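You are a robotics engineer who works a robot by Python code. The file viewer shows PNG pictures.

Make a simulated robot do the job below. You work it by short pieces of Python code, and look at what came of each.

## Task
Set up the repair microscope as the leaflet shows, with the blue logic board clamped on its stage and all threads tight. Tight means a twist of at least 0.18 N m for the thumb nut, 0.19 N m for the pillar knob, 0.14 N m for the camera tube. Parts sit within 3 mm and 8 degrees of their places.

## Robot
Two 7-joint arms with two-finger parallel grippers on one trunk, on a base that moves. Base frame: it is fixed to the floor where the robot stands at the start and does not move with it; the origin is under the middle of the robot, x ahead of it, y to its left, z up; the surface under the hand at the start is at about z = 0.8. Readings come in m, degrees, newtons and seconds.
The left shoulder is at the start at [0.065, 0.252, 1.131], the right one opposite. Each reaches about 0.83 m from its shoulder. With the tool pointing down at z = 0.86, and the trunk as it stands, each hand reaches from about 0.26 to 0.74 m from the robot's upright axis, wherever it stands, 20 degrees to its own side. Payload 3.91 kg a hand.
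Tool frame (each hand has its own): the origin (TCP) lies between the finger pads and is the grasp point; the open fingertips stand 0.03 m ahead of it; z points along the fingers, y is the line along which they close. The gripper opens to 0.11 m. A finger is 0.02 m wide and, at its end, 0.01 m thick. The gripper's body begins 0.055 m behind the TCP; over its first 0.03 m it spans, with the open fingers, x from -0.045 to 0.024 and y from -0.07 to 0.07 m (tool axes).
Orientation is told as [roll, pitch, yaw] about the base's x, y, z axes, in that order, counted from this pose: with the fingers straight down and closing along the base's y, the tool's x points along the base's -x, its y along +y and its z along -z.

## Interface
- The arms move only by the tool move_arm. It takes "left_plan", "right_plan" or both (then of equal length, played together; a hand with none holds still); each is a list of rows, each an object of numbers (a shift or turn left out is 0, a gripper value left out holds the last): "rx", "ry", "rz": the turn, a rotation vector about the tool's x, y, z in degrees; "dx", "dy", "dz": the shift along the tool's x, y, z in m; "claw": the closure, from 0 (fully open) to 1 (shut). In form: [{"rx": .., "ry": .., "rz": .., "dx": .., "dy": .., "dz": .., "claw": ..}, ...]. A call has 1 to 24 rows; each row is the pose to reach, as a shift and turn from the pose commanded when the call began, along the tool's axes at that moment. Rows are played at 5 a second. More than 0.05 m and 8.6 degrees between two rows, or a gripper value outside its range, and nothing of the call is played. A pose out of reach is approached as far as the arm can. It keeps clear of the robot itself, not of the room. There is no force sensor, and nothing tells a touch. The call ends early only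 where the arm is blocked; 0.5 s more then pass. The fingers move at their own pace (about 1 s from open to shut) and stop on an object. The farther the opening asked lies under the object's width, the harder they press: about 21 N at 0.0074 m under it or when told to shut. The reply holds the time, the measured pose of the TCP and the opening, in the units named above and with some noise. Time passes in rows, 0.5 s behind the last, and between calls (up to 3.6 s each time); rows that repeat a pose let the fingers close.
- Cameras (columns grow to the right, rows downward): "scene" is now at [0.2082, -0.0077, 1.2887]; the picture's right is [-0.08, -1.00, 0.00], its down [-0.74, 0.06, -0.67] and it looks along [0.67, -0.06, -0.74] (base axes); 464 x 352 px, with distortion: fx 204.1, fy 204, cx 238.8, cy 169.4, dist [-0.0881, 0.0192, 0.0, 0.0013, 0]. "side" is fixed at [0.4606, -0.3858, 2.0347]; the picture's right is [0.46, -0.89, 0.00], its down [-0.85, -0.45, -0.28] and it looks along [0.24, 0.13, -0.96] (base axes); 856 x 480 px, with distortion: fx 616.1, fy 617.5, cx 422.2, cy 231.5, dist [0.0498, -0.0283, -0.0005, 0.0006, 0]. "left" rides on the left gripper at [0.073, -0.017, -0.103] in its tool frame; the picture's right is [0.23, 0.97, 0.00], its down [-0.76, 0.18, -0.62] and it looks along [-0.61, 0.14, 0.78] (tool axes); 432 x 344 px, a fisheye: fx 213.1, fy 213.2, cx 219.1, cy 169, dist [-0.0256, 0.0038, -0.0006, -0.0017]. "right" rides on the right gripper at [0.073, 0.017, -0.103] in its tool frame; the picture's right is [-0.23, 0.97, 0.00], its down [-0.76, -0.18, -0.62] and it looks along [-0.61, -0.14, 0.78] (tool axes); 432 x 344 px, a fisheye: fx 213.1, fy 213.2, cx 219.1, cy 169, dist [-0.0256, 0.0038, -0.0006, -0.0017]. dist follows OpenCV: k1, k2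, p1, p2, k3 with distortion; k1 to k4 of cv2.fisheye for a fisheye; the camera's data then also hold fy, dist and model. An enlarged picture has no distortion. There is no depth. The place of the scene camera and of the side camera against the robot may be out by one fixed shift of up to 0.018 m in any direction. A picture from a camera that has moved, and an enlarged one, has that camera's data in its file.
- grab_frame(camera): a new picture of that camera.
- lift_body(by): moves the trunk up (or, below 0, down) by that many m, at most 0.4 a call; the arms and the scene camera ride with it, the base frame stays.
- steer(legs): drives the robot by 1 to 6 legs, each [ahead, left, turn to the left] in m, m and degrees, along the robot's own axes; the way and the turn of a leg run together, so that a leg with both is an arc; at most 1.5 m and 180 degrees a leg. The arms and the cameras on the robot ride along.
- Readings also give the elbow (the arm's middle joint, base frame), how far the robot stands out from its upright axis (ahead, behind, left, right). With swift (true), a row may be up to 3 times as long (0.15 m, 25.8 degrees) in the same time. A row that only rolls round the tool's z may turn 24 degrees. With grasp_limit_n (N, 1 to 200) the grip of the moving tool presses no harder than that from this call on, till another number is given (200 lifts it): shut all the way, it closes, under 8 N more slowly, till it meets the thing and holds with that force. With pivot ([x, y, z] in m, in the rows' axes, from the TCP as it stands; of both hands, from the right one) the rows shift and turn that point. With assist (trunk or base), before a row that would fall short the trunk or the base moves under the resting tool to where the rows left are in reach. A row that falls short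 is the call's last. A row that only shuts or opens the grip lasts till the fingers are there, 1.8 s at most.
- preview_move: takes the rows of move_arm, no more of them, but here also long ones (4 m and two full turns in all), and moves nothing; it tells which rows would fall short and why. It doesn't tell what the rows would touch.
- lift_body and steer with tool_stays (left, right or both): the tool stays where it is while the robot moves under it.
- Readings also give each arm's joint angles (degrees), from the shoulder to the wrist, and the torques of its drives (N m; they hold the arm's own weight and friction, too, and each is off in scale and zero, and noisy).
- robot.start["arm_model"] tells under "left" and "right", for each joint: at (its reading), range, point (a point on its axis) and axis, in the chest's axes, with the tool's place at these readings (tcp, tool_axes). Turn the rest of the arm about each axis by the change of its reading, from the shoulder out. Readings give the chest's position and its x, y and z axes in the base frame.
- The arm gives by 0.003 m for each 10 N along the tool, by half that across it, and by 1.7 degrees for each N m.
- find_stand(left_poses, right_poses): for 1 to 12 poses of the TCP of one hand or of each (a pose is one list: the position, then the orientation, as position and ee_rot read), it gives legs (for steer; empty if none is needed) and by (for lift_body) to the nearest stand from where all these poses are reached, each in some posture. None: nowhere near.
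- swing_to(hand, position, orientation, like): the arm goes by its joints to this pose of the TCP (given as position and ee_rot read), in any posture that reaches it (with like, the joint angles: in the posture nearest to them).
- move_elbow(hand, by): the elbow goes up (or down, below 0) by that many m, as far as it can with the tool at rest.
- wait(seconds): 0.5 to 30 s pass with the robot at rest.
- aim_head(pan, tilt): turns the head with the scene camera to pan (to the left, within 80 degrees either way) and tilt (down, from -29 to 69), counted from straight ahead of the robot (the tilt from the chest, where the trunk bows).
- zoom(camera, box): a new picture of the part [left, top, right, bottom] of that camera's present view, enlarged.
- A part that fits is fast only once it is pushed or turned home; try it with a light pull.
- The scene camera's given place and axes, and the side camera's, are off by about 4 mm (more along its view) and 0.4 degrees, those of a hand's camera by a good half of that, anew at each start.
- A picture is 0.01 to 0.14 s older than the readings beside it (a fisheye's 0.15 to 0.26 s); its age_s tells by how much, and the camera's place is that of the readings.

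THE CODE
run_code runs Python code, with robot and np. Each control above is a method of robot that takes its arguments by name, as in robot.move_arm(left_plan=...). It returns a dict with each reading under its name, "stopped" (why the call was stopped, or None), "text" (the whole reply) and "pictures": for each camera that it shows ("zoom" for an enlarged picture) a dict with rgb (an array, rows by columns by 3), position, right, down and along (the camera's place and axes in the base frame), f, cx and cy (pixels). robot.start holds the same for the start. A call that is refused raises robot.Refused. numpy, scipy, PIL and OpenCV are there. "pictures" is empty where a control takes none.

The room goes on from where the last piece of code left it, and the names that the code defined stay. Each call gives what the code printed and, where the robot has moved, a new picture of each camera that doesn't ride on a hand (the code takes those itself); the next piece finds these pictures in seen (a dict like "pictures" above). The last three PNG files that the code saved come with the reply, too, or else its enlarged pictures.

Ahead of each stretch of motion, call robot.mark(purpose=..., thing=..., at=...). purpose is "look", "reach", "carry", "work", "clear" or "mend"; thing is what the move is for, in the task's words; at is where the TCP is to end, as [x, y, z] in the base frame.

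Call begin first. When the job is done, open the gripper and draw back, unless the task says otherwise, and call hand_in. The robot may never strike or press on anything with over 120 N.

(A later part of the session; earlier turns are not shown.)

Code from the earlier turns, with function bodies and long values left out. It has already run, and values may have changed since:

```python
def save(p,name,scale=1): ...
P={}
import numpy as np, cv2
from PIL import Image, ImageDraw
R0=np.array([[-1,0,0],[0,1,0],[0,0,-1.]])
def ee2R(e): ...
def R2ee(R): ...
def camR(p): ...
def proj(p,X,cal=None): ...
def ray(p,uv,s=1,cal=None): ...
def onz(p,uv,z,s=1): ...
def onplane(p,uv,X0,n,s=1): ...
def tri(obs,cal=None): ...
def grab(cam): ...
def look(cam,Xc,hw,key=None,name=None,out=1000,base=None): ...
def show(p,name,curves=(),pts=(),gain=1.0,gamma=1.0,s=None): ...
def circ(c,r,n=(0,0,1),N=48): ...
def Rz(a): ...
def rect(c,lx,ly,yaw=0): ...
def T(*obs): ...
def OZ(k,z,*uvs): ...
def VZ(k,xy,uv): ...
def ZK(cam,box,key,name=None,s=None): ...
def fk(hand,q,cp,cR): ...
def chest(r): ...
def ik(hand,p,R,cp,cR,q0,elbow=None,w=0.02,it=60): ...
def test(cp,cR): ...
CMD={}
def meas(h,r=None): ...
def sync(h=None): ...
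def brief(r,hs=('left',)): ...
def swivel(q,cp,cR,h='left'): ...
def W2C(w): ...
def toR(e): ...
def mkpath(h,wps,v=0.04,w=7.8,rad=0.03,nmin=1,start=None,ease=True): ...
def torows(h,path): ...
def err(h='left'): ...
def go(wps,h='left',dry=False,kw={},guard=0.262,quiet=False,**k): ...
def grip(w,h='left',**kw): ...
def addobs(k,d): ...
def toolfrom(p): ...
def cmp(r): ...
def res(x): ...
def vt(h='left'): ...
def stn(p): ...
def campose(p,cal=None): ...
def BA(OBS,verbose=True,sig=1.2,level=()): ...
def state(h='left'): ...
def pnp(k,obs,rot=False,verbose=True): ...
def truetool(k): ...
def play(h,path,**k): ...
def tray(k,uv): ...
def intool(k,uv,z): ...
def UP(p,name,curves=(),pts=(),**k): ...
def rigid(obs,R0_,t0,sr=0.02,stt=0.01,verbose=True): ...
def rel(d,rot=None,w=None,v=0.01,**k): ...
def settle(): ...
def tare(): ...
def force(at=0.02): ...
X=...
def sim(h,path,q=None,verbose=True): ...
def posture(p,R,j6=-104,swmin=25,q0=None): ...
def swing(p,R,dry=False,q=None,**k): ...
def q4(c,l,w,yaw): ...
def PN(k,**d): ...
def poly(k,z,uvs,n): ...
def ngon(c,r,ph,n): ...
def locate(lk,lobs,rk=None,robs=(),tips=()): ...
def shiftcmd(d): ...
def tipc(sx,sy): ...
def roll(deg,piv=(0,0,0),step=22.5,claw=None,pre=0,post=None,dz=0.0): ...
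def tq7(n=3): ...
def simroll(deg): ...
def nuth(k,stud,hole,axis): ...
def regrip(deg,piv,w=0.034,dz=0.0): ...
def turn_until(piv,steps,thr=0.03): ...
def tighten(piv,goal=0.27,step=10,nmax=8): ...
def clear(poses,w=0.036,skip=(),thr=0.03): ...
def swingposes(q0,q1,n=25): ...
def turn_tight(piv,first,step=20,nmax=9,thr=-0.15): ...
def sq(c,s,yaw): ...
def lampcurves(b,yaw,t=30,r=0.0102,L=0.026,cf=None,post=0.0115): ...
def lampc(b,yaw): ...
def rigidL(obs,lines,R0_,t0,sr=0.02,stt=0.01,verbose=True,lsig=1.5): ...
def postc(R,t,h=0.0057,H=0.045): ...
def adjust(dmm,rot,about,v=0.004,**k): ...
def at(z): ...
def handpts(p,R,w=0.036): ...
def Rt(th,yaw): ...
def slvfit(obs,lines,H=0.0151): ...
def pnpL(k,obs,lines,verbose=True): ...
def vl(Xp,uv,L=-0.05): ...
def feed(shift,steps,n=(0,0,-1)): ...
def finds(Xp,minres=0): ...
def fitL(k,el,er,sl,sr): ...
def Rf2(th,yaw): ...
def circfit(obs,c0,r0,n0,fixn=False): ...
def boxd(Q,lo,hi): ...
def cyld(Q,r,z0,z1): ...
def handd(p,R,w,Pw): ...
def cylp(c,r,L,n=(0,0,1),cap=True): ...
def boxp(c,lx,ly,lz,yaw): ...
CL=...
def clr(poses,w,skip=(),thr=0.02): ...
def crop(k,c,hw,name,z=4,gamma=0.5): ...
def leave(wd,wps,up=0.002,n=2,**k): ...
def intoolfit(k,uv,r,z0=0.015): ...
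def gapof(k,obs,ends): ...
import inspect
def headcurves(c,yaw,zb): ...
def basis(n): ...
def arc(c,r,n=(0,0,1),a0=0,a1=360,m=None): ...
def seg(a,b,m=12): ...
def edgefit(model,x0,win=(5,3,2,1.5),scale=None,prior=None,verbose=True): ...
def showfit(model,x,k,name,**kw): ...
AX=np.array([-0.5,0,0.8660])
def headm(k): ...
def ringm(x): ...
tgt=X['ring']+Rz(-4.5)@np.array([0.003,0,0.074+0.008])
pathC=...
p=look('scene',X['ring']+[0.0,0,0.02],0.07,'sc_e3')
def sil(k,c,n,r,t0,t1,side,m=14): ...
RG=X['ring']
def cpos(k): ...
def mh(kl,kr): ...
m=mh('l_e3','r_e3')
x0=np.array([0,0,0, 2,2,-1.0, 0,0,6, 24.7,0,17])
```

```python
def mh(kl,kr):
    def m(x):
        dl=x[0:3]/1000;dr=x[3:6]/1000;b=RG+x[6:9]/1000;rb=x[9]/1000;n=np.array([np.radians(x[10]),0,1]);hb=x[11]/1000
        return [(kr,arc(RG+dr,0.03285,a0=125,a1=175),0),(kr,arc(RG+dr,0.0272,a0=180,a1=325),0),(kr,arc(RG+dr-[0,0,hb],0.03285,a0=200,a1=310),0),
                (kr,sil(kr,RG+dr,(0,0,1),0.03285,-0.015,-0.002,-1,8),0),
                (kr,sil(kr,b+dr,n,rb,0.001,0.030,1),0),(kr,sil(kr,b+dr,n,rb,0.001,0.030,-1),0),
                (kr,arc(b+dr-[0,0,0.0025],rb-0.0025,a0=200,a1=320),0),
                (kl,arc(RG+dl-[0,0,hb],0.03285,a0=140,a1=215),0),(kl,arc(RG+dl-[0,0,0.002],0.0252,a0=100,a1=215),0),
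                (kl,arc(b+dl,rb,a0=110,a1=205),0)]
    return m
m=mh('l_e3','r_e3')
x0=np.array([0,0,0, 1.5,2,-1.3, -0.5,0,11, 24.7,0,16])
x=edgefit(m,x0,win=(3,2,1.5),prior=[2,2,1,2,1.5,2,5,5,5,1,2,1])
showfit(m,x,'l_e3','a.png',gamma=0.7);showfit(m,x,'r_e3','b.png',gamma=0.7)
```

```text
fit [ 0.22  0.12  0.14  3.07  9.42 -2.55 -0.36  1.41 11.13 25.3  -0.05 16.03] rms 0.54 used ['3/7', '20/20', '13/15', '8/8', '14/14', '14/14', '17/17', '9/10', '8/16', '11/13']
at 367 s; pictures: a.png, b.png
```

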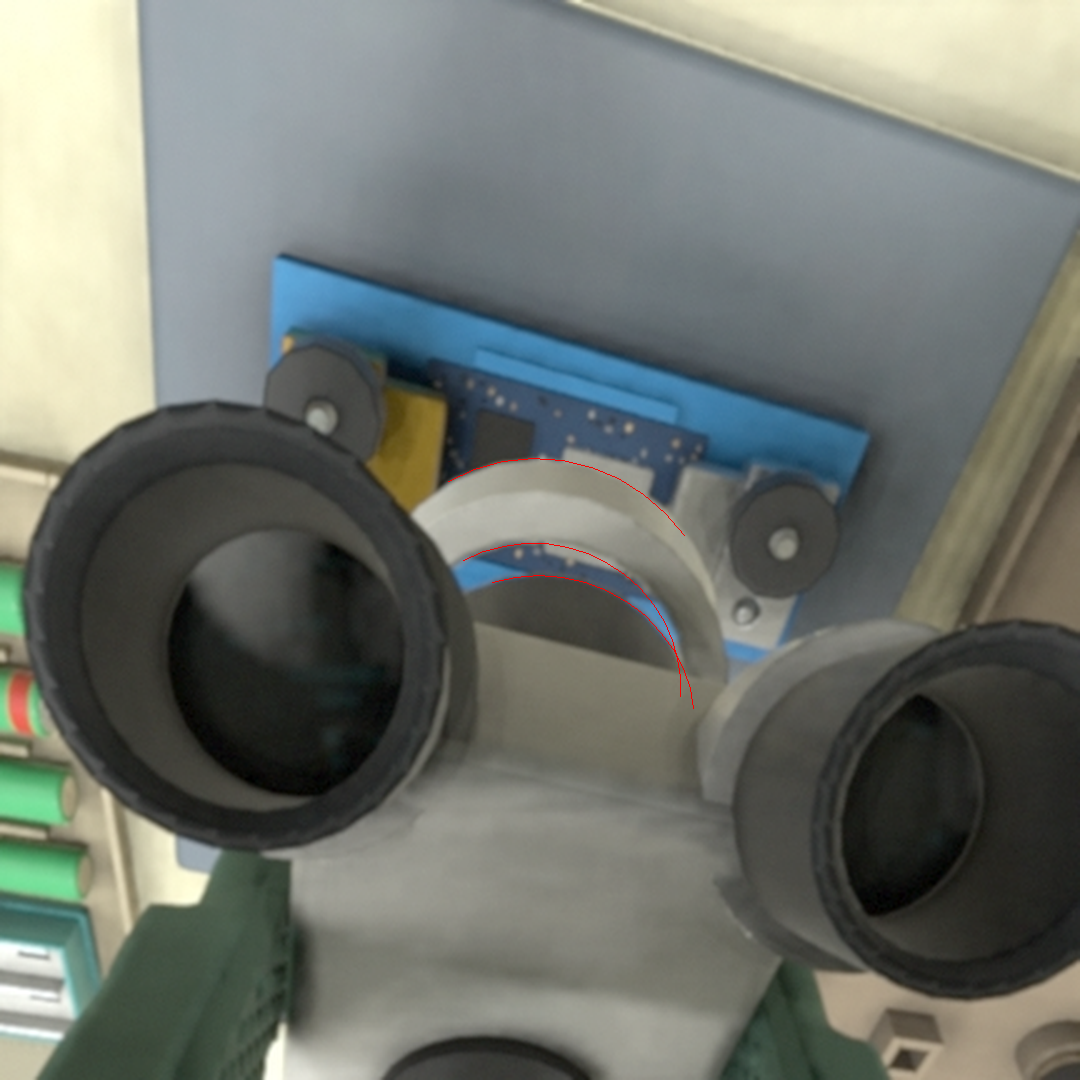

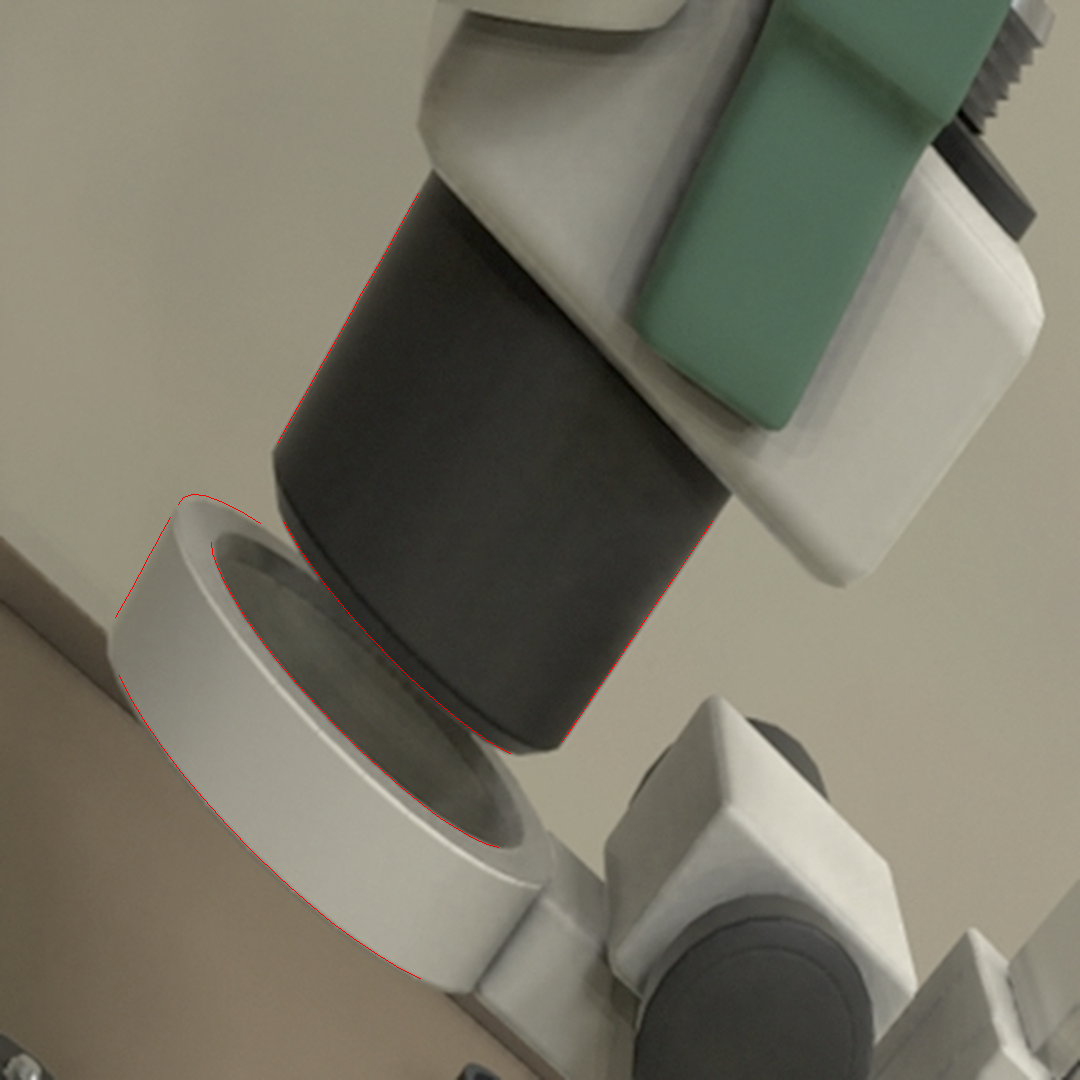

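```python
tare()
F=feed([0.3,-1.4,0],[1,4,8,12,16,20])
```

```text
left t 368.4 pos [0.5304, -0.1573, 1.0019] rot [0.2, -10.1, -4.2] w 0.0579 
  q [83.9, 38.2, -86.4, 135.0, 66.1, -94.9, 90.8] tq [11.49, -0.23, 8.83, 2.3, 0.14, 0.35, 0.14] elb [0.4999, 0.152, 1.172]
  err mm [1.71 0.34 2.  ] deg [ 0.19 -0.11  0.23]
  hand pushes with F [-2.1 -0.8  0.4] M [ 0.05 -0.23  0.03] dtq [-0.34 -0.64 -0.15  0.81  0.15  0.12  0.02]
at 368 s; pictures: scene, side
```

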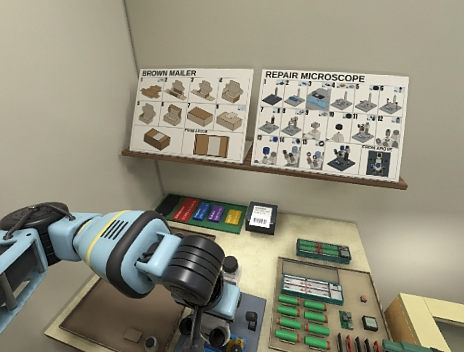

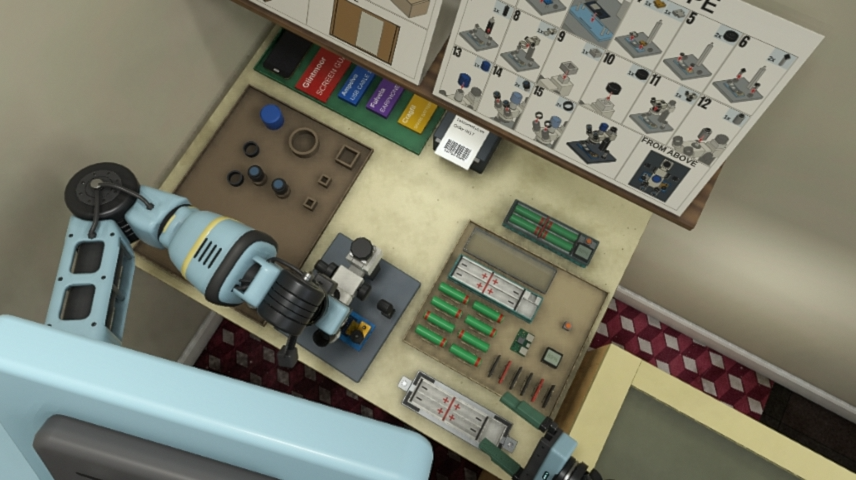

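```python
p=look('right',X['ring']+[0.025,0,0.02],0.05,'r_e4');show(p,'b.png',gamma=0.8)
```

```text
at 368 s; pictures: b.png
```

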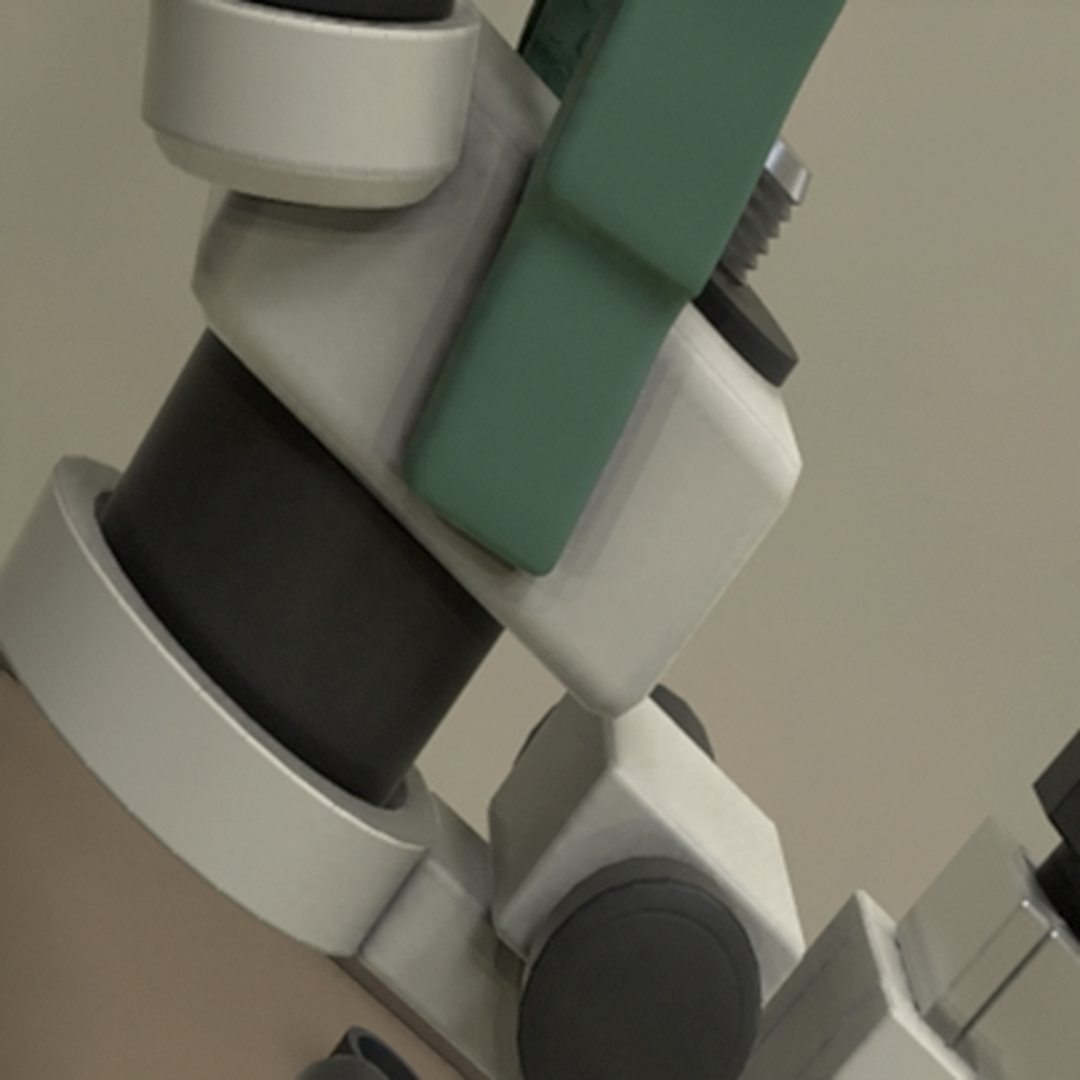

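```python
F=feed([0,0,0],[4,9,14,19,22,24])
if F[2]>-6: F=feed([0,0,0],[1.5,3])
if F[2]>-6: F=feed([0,0,0],[1,2])
print(CMD['left'][0])
p=look('right',X['ring']+[0.01,0,0.01],0.055,'r_e5');show(p,'b.png',gamma=0.8)
```

```text
left t 370.2 pos [0.5305, -0.1568, 0.9774] rot [0.2, -10.1, -4.2] w 0.0579 
  q [81.3, 38.3, -88.5, 133.9, 62.0, -93.1, 90.1] tq [11.09, 0.57, 8.33, 2.94, 0.29, 0.27, 0.11] elb [0.4922, 0.1568, 1.1581]
  err mm [1.81 0.84 1.5 ] deg [ 0.19 -0.11  0.23]
  hand pushes with F [-3.8  0.9  0.4] M [-0.18 -0.41 -0.04] dtq [-0.74  0.16 -0.65  1.45  0.3   0.04 -0.01]
left t 370.9 pos [0.5289, -0.157, 0.9751] rot [0.3, -10.2, -4.3] w 0.0579 
  q [81.0, 38.4, -88.7, 133.9, 61.4, -92.9, 90.1] tq [9.95, -0.22, 7.49, 2.99, 0.43, 0.23, 0.16] elb [0.4941, 0.1531, 1.1564]
  err mm [0.21 0.64 2.2 ] deg [ 0.28 -0.22  0.15]
  hand pushes with F [-4.9 -0.2 -2.1] M [ 0.05 -0.56  0.05] dtq [-1.88 -0.63 -1.49  1.5   0.44  0.    0.04]
left t 371.3 pos [0.5288, -0.157, 0.9749] rot [0.1, -10.2, -4.3] w 0.0579 
  q [80.9, 38.5, -88.8, 134.0, 61.2, -92.8, 90.2] tq [8.65, 0.23, 6.83, 2.89, 0.67, 0.5, 0.03] elb [0.4941, 0.1531, 1.1564]
  err mm [0.11 0.64 4.  ] deg [ 0.08 -0.21  0.12]
  hand pushes with F [-4.9 -0.1 -5.2] M [-0.17 -0.44 -0.12] dtq [-3.18 -0.18 -2.15  1.4   0.68  0.27 -0.09]
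[ 0.5287 -0.1576  0.9709]
at 371 s; pictures: scene, side, b.png
```

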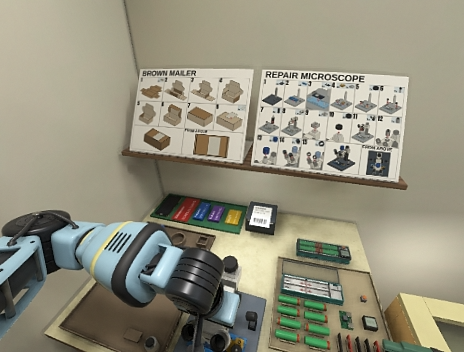

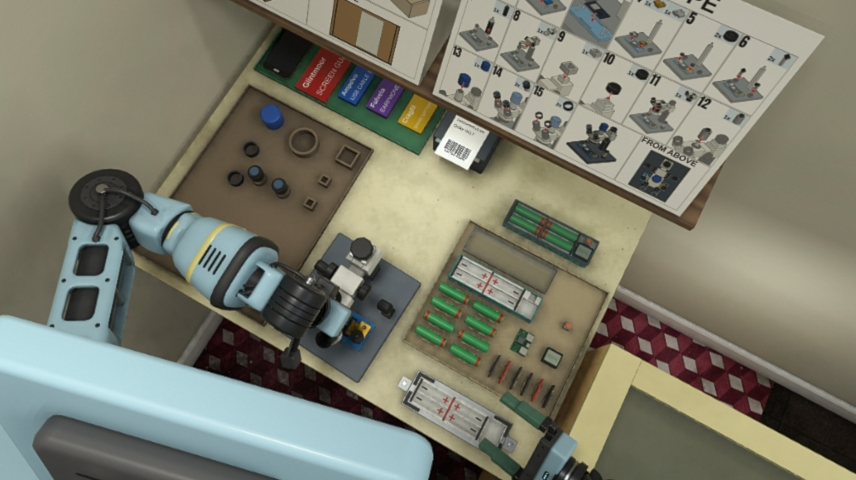

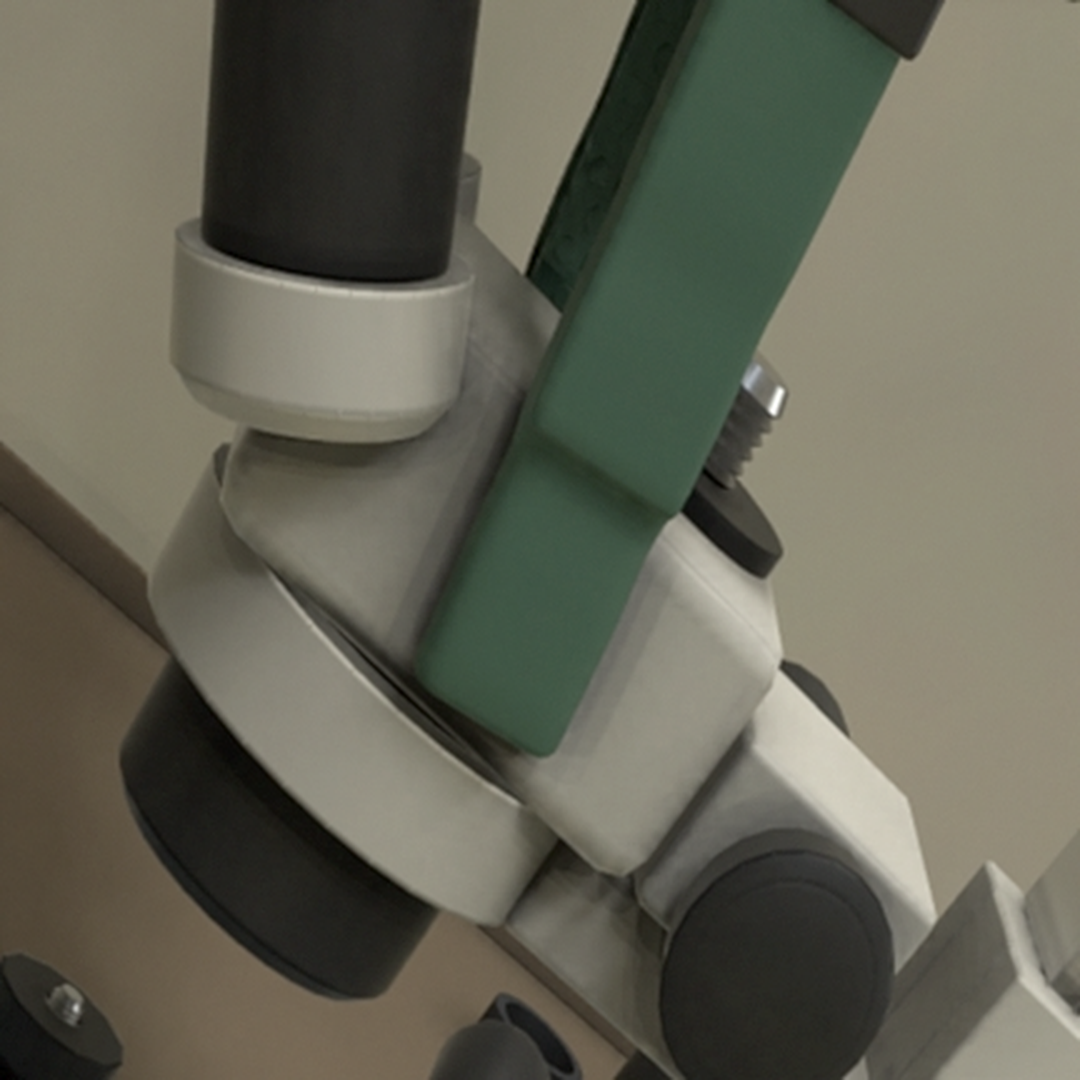

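```python
robot.mark(purpose='work',thing='head',at=(CMD['left'][0]+[0,0,-0.002]).tolist())
F=feed([0,0,0],[1.2,2.4])
p=look('right',X['ring']+[0.01,0,0.01],0.055,'r_e6')
F=feed([0,0,0],[-3,-6,-8])
settle()
p=look('right',X['ring']+[0.01,0,0.01],0.055,'r_e7');show(p,'b.png',gamma=0.8)
force()
```

```text
left t 372.0 pos [0.5286, -0.1571, 0.9746] rot [0.0, -10.5, -4.2] w 0.0579 
  q [80.7, 38.5, -88.8, 134.1, 60.9, -92.8, 90.3] tq [5.45, -1.06, 3.93, 2.27, 1.28, 0.71, 0.05] elb [0.4891, 0.1555, 1.1561]
  err mm [-0.09  0.54  6.1 ] deg [-0.04 -0.5   0.2 ]
  hand pushes with F [ -6.1  -2.8 -14.9] M [ 0.15 -0.44 -0.04] dtq [-6.38 -1.47 -5.05  0.78  1.29  0.48 -0.07]
left t 372.9 pos [0.529, -0.1574, 0.9776] rot [0.2, -10.0, -4.3] w 0.0579 
  q [81.2, 38.4, -88.3, 134.1, 62.0, -93.4, 90.2] tq [11.35, -0.38, 8.57, 3.26, 0.45, 0.26, 0.13] elb [0.4967, 0.1569, 1.1578]
  err mm [0.31 0.24 1.1 ] deg [ 0.2  -0.01  0.13]
  hand pushes with F [-4.7 -0.2  2. ] M [ 0.04 -0.38  0.02] dtq [-0.48 -0.79 -0.41  1.77  0.46  0.03  0.01]
  hand pushes with F [-3.6 -0.6  1.5] M [ 0.08 -0.29  0.  ] dtq [-0.42 -0.88 -0.3   1.39  0.36  0.07 -0.01]
at 373 s; pictures: scene, side, b.png
```

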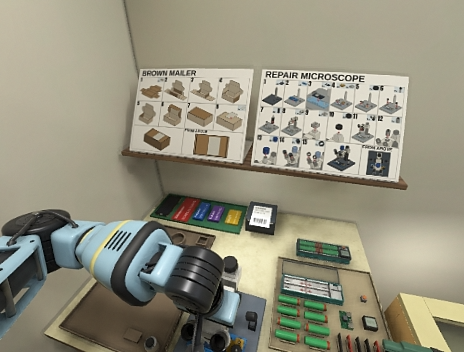

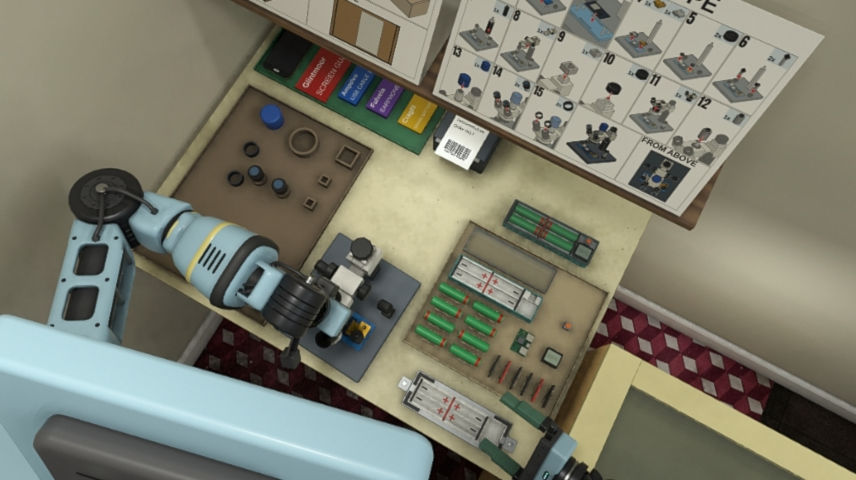

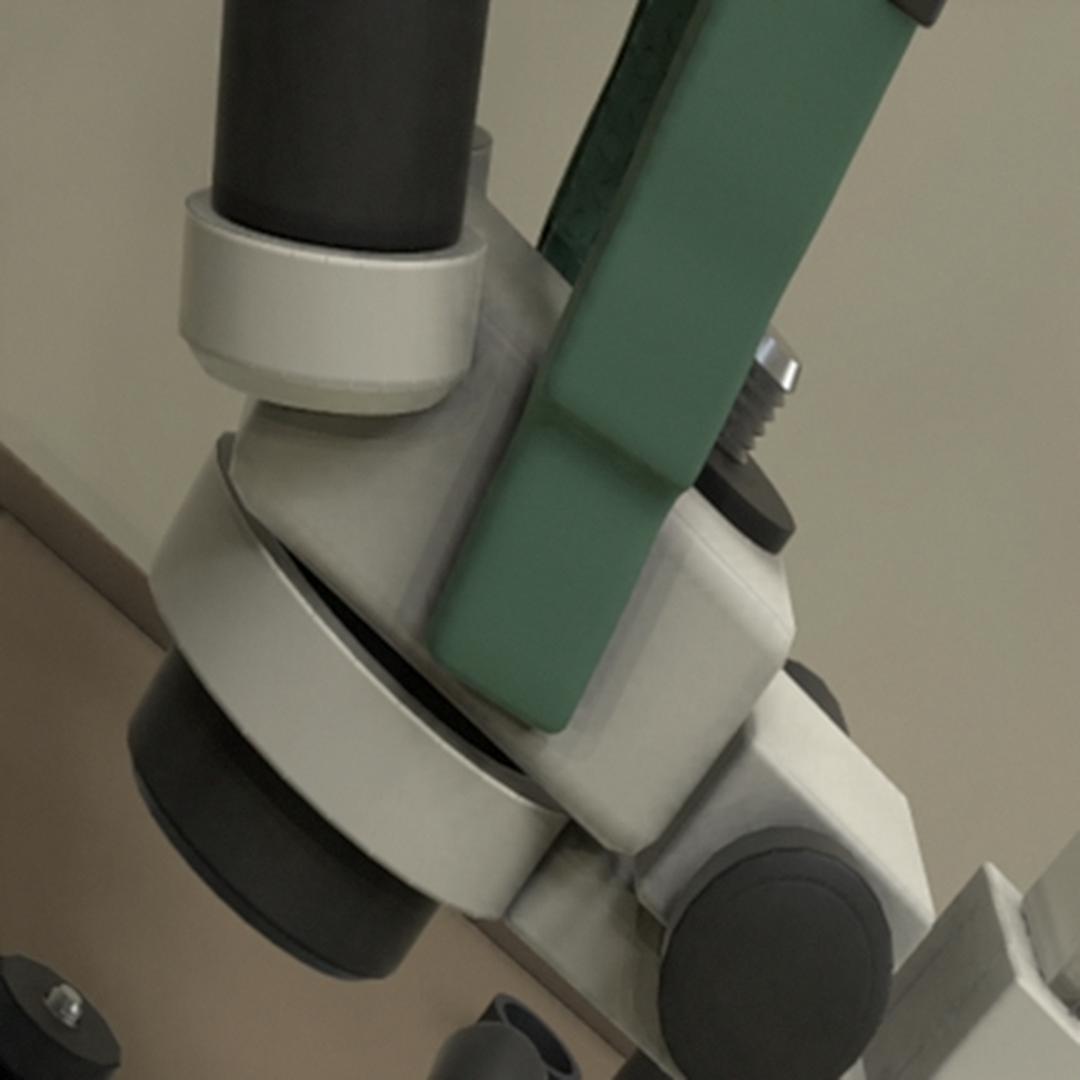

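```python
robot.mark(purpose='carry',thing='head',at=(CMD['left'][0]+[0,0,-0.005]).tolist())
F=feed([0,0,0],[2.5,4.8])
p=look('right',X['ring']+[0.01,0,0.03],0.07,'r_e8');show(p,'b.png',gamma=0.8)
p=look('scene',np.array([0.481,0.003,0.83]),0.04,'sc_t1');show(p,'a.png',gamma=0.8)
p=look('side',np.array([0.481,0.003,0.83]),0.03,'sd_t1');show(p,'c.png',gamma=0.8)
```

```text
left t 374.0 pos [0.5293, -0.1565, 0.9748] rot [0.1, -10.3, -4.2] w 0.0579 
  q [80.7, 38.3, -88.5, 134.0, 61.3, -93.0, 90.2] tq [8.98, -1.04, 6.9, 3.58, 0.74, 0.47, 0.14] elb [0.4927, 0.1536, 1.1526]
  err mm [0.61 1.14 3.1 ] deg [ 0.08 -0.31  0.22]
  hand pushes with F [-6.8 -1.6 -3.4] M [ 0.11 -0.66  0.04] dtq [-2.85 -1.45 -2.08  2.09  0.75  0.24  0.02]
at 374 s; pictures: scene, side, b.png, a.png, c.png
```

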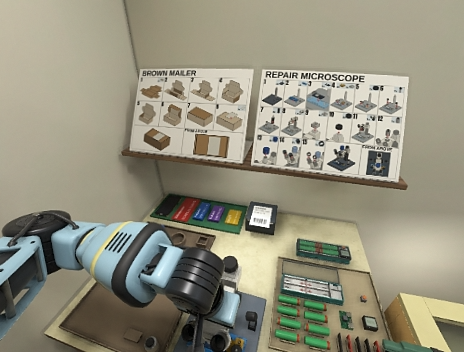

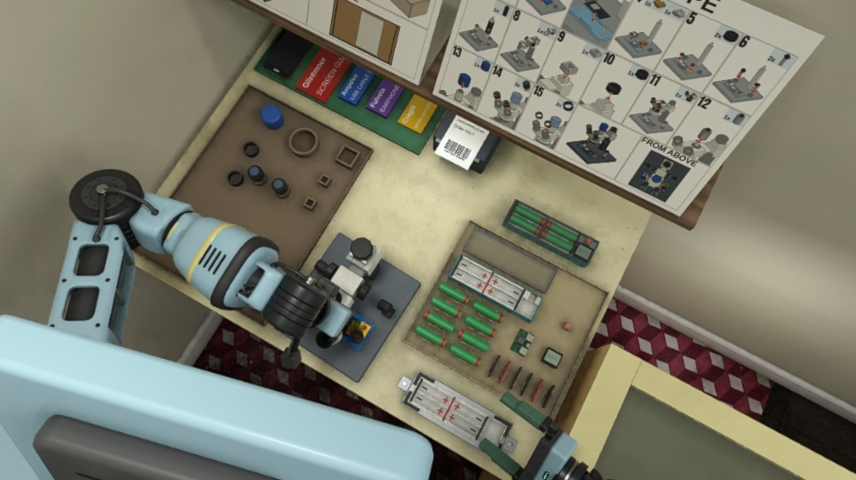

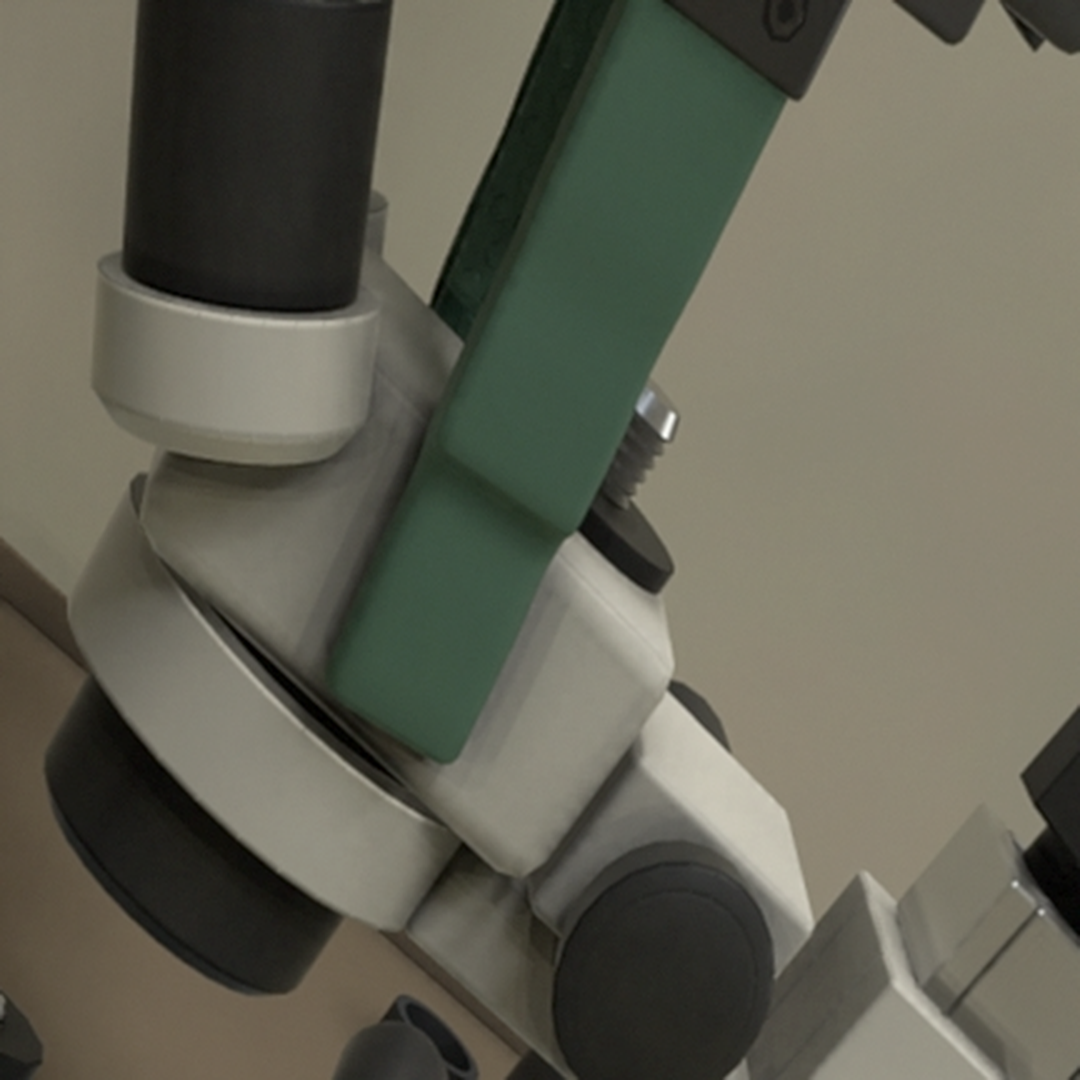

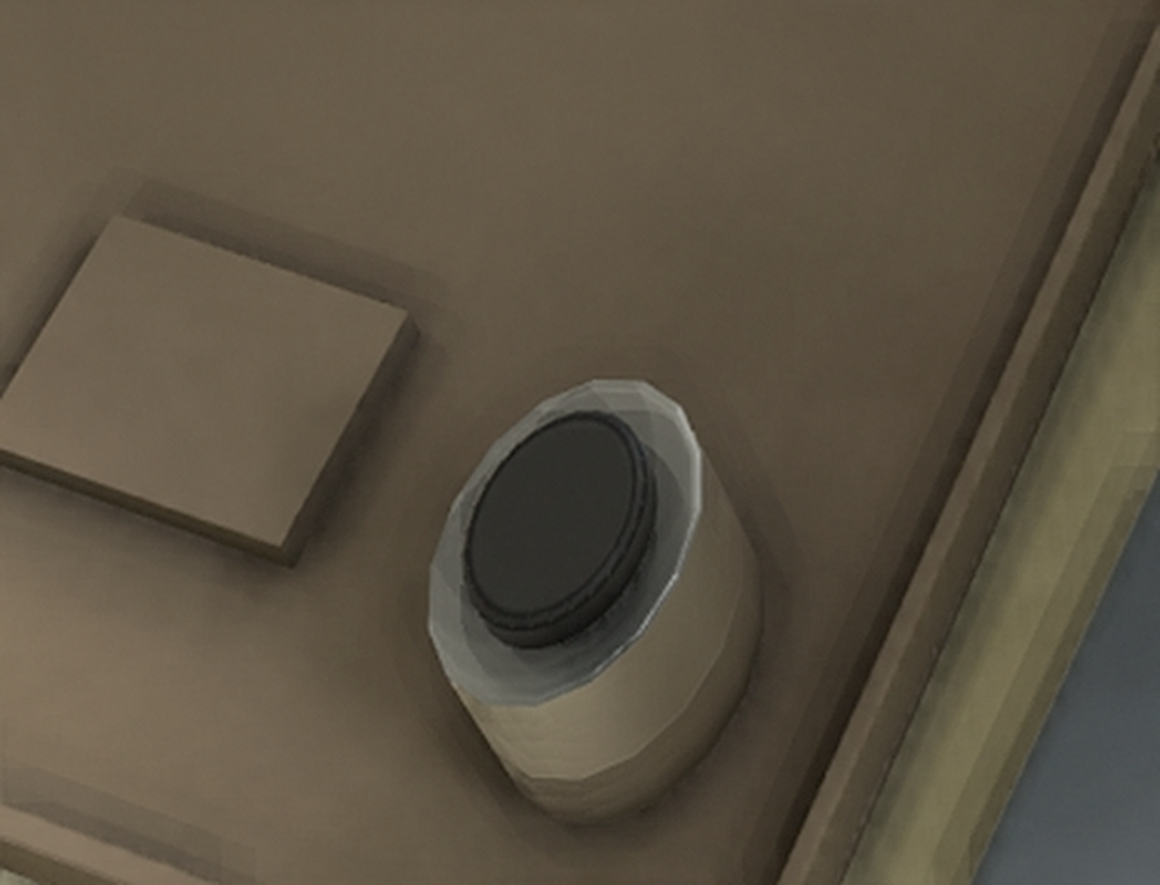

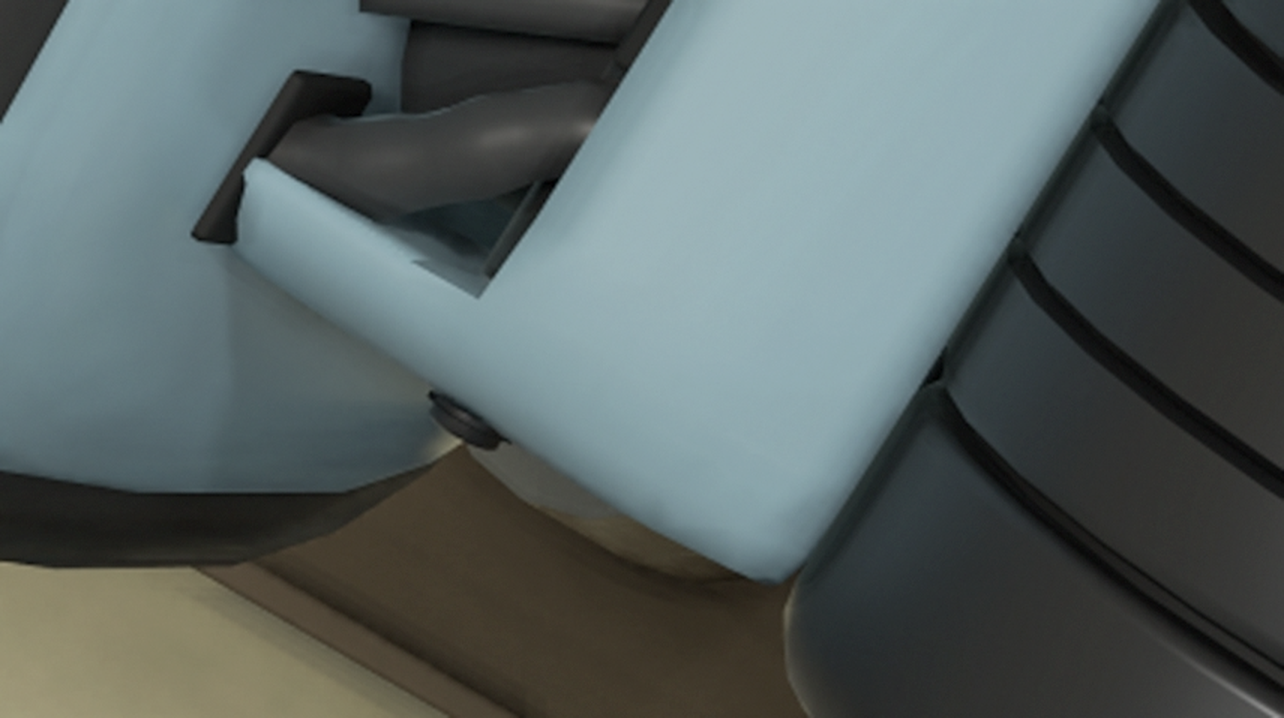

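```python
def tubem(x):
    c=x[:3]/1000
    return [('sd_k9',arc(c,x[3]/1000),0),('sd_k9',arc(c+[0,0,x[5]/1000],x[4]/1000,a0=-60,a1=120),0),('sc_t1',arc(c+[x[6]/1000,x[7]/1000,0],x[3]/1000),0),('sc_t1',arc(c+[x[6]/1000,x[7]/1000,x[5]/1000],x[4]/1000,a0=-60,a1=100),0),('sc_t1',arc([c[0]+x[6]/1000,c[1]+x[7]/1000,0.8025],x[3]/1000,a0=170,a1=300),0)]
x0=np.array([481,3,837,15.3,10.5,7,0,0])
showfit(tubem,x0,'sc_t1','a.png',gamma=0.8)
uv=proj(P['sd_k9'],np.array([0.481,0.003,0.837]));print(uv)
crop('sd_k9',np.ravel(uv)*1.5,70,'b.png',z=6,gamma=0.8) if False else None
im=P['sd_k9']['rgb'];u,v=np.ravel(uv).astype(int)
Image.fromarray(im[v-45:v+55,max(u-45,0):u+55]).resize((1000,1000),Image.BICUBIC).save('b.png');print(u,v)
```

```text
[ 75.2556 250.1423]
75 250
at 374 s; pictures: a.png, b.png
```

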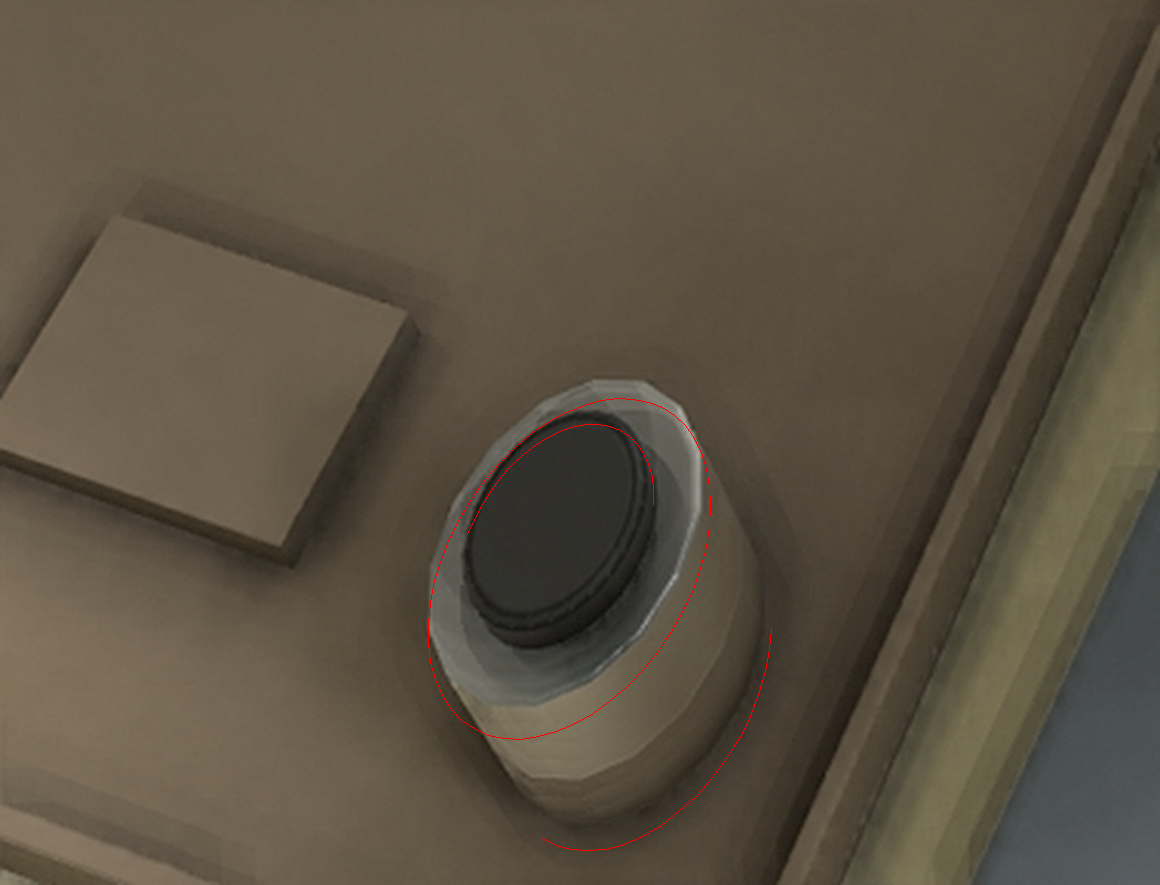

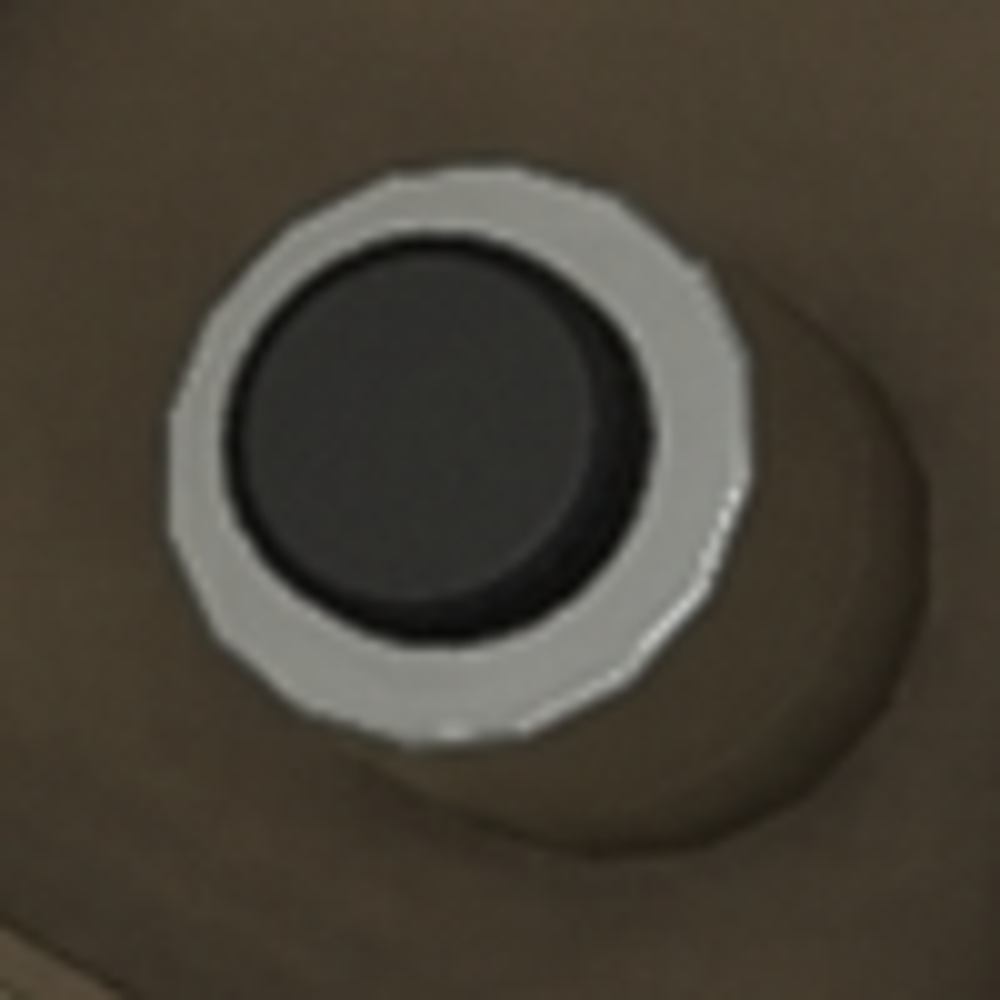

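```python
def tubem(x):
    c=x[:3]/1000
    return [('sd_k9',arc(c,x[3]/1000),0),('sd_k9',arc([c[0],c[1],0.8015],x[3]/1000,a0=225,a1=330),0)]
xt=edgefit(tubem,[481,3,837,14.7],win=(3,2,1.5))
V=np.array([(400,172),(510,165),(613,198),(700,265),(748,365),(752,485),(712,593),(635,680),(530,738),(410,746),(300,712),(213,637),(168,530),(168,410),(210,310),(295,225)])/10+[30-0.45,205-0.45]
W=np.array([onplane(P['sd_k9'],v,np.array([0,0,xt[2]/1000]),np.array([0,0,1.])) for v in V]);c=W.mean(0)
an=np.degrees(np.arctan2(W[:,1]-c[1],W[:,0]-c[0]));print(c,np.linalg.norm(W-c,axis=1).mean(),np.round(an%22.5,1))
showfit(tubem,xt,'sd_k9','a.png',gamma=0.7)
```

```text
fit [481.16   2.65 838.    14.36] rms 0.25 used ['51/51', '15/15']
[0.4812 0.0027 0.838 ] 0.014602692889958501 [21.3 22.1  0.1 22.4 22.4 21.1 21.6 22.5  0.2 22.3 22.  21.4 20.6 19.6 21.5 21.3]
at 374 s; pictures: a.png
```

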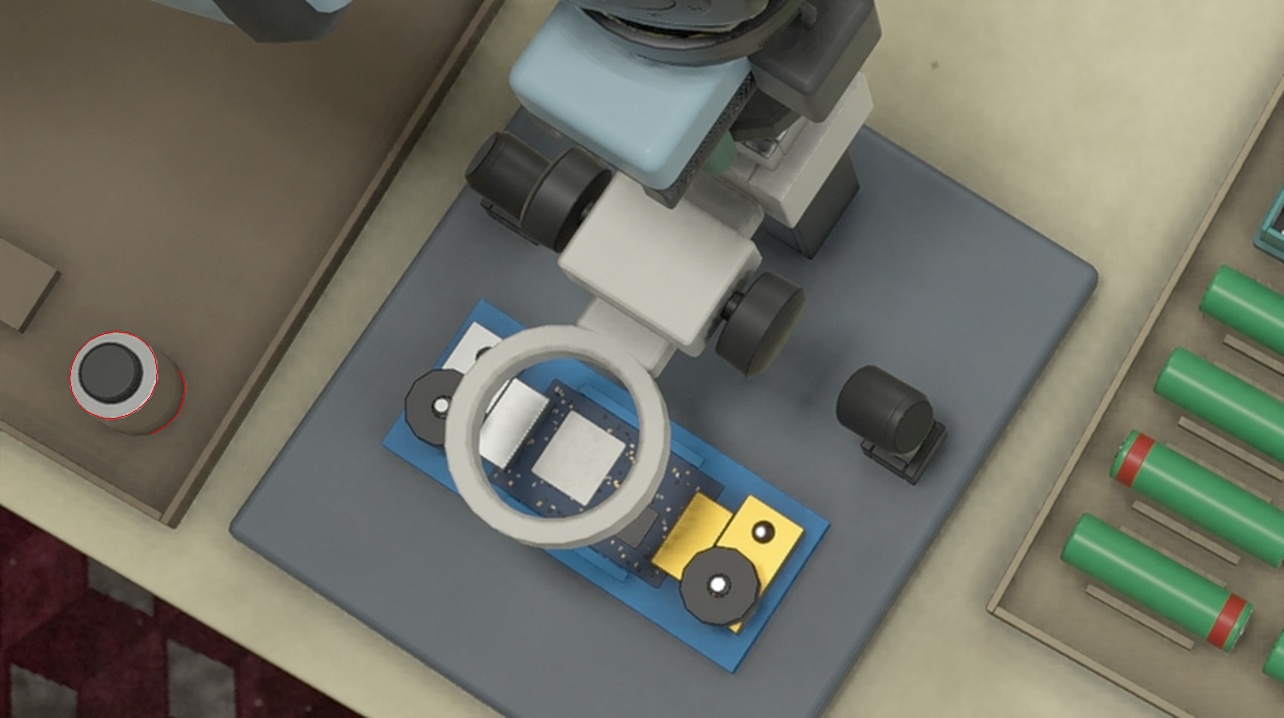

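```python
Q=Rz(-4.5);RG=X['ring']
hf=lambda v:RG+Q@np.array(v)
MR=hf([-0.047,-0.030,0.0505]);ML=hf([-0.047,0.030,0.0505]);AXW=Q@AX
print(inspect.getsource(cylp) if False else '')
CL['head']=np.vstack([boxp(hf([0.005,0,0.015]),0.07,0.058,0.03,-4.5),cylp(MR-0.05*AXW,0.0165,0.05,AXW),cylp(ML-0.05*AXW,0.0165,0.05,AXW),cylp(hf([0.02,0,0.03]),0.006,0.018)])
print(CL['head'].min(0),CL['head'].max(0))
gt=np.array([0.4812,0.0027,0.8425])
RT=Rz(10.35)@R0 if False else Rt(0,10.35)
p0,R0_=CMD['left']
pathT=leave(0.075,[(p0+[0,0,0.025],R0_,0.075),(p0+[0,0,0.075],R0_,0.075),(np.array([0.52,-0.05,1.05]),Rt(5,3),0.06),(np.array([0.49,0.003,1.0]),RT,0.055),(gt+[0,0,0.04],RT,0.055)],up=0.0025)
print(len(pathT));q=sim('left',pathT)
print(np.round(q[2],3))
print(clr([(a,b) for a,b,c in pathT[3:]],0.07))
```

```text
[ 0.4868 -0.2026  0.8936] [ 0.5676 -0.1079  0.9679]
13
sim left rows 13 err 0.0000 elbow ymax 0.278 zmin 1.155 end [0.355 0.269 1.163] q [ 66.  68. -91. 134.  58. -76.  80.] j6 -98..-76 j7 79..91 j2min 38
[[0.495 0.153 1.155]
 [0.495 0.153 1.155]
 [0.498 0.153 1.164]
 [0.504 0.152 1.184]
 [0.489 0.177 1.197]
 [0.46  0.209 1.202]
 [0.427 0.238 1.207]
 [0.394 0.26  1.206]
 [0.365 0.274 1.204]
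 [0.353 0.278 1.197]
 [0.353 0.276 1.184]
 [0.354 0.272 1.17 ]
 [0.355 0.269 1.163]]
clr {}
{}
at 374 s; pictures: none, as the robot has not moved
```

```python
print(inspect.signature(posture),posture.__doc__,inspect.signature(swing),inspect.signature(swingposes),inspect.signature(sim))
CL['knob']=cylp(np.array([0.6401,-0.165,1.004]),0.02,0.023)
CL['head']=np.vstack([boxp(hf([0.005,0,0.03]),0.07,0.058,0.03,-4.5),cylp(MR,0.0165,0.05,AXW),cylp(ML,0.0165,0.05,AXW),cylp(hf([0.02,0,0.048]),0.006,0.018)])
print(CL['head'].min(0),CL['head'].max(0),CL['knob'].min(0),CL['knob'].max(0))
qh=posture(gt+[0,0,0.045],RT);print(qh)
```

```text
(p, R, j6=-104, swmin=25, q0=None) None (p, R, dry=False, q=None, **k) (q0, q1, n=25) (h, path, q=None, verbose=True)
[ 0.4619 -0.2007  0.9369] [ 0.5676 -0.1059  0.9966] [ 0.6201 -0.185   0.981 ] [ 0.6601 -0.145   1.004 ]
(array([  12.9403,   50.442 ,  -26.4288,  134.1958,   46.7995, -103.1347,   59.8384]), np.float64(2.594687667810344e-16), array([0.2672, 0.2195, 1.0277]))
at 374 s; pictures: none, as the robot has not moved
```

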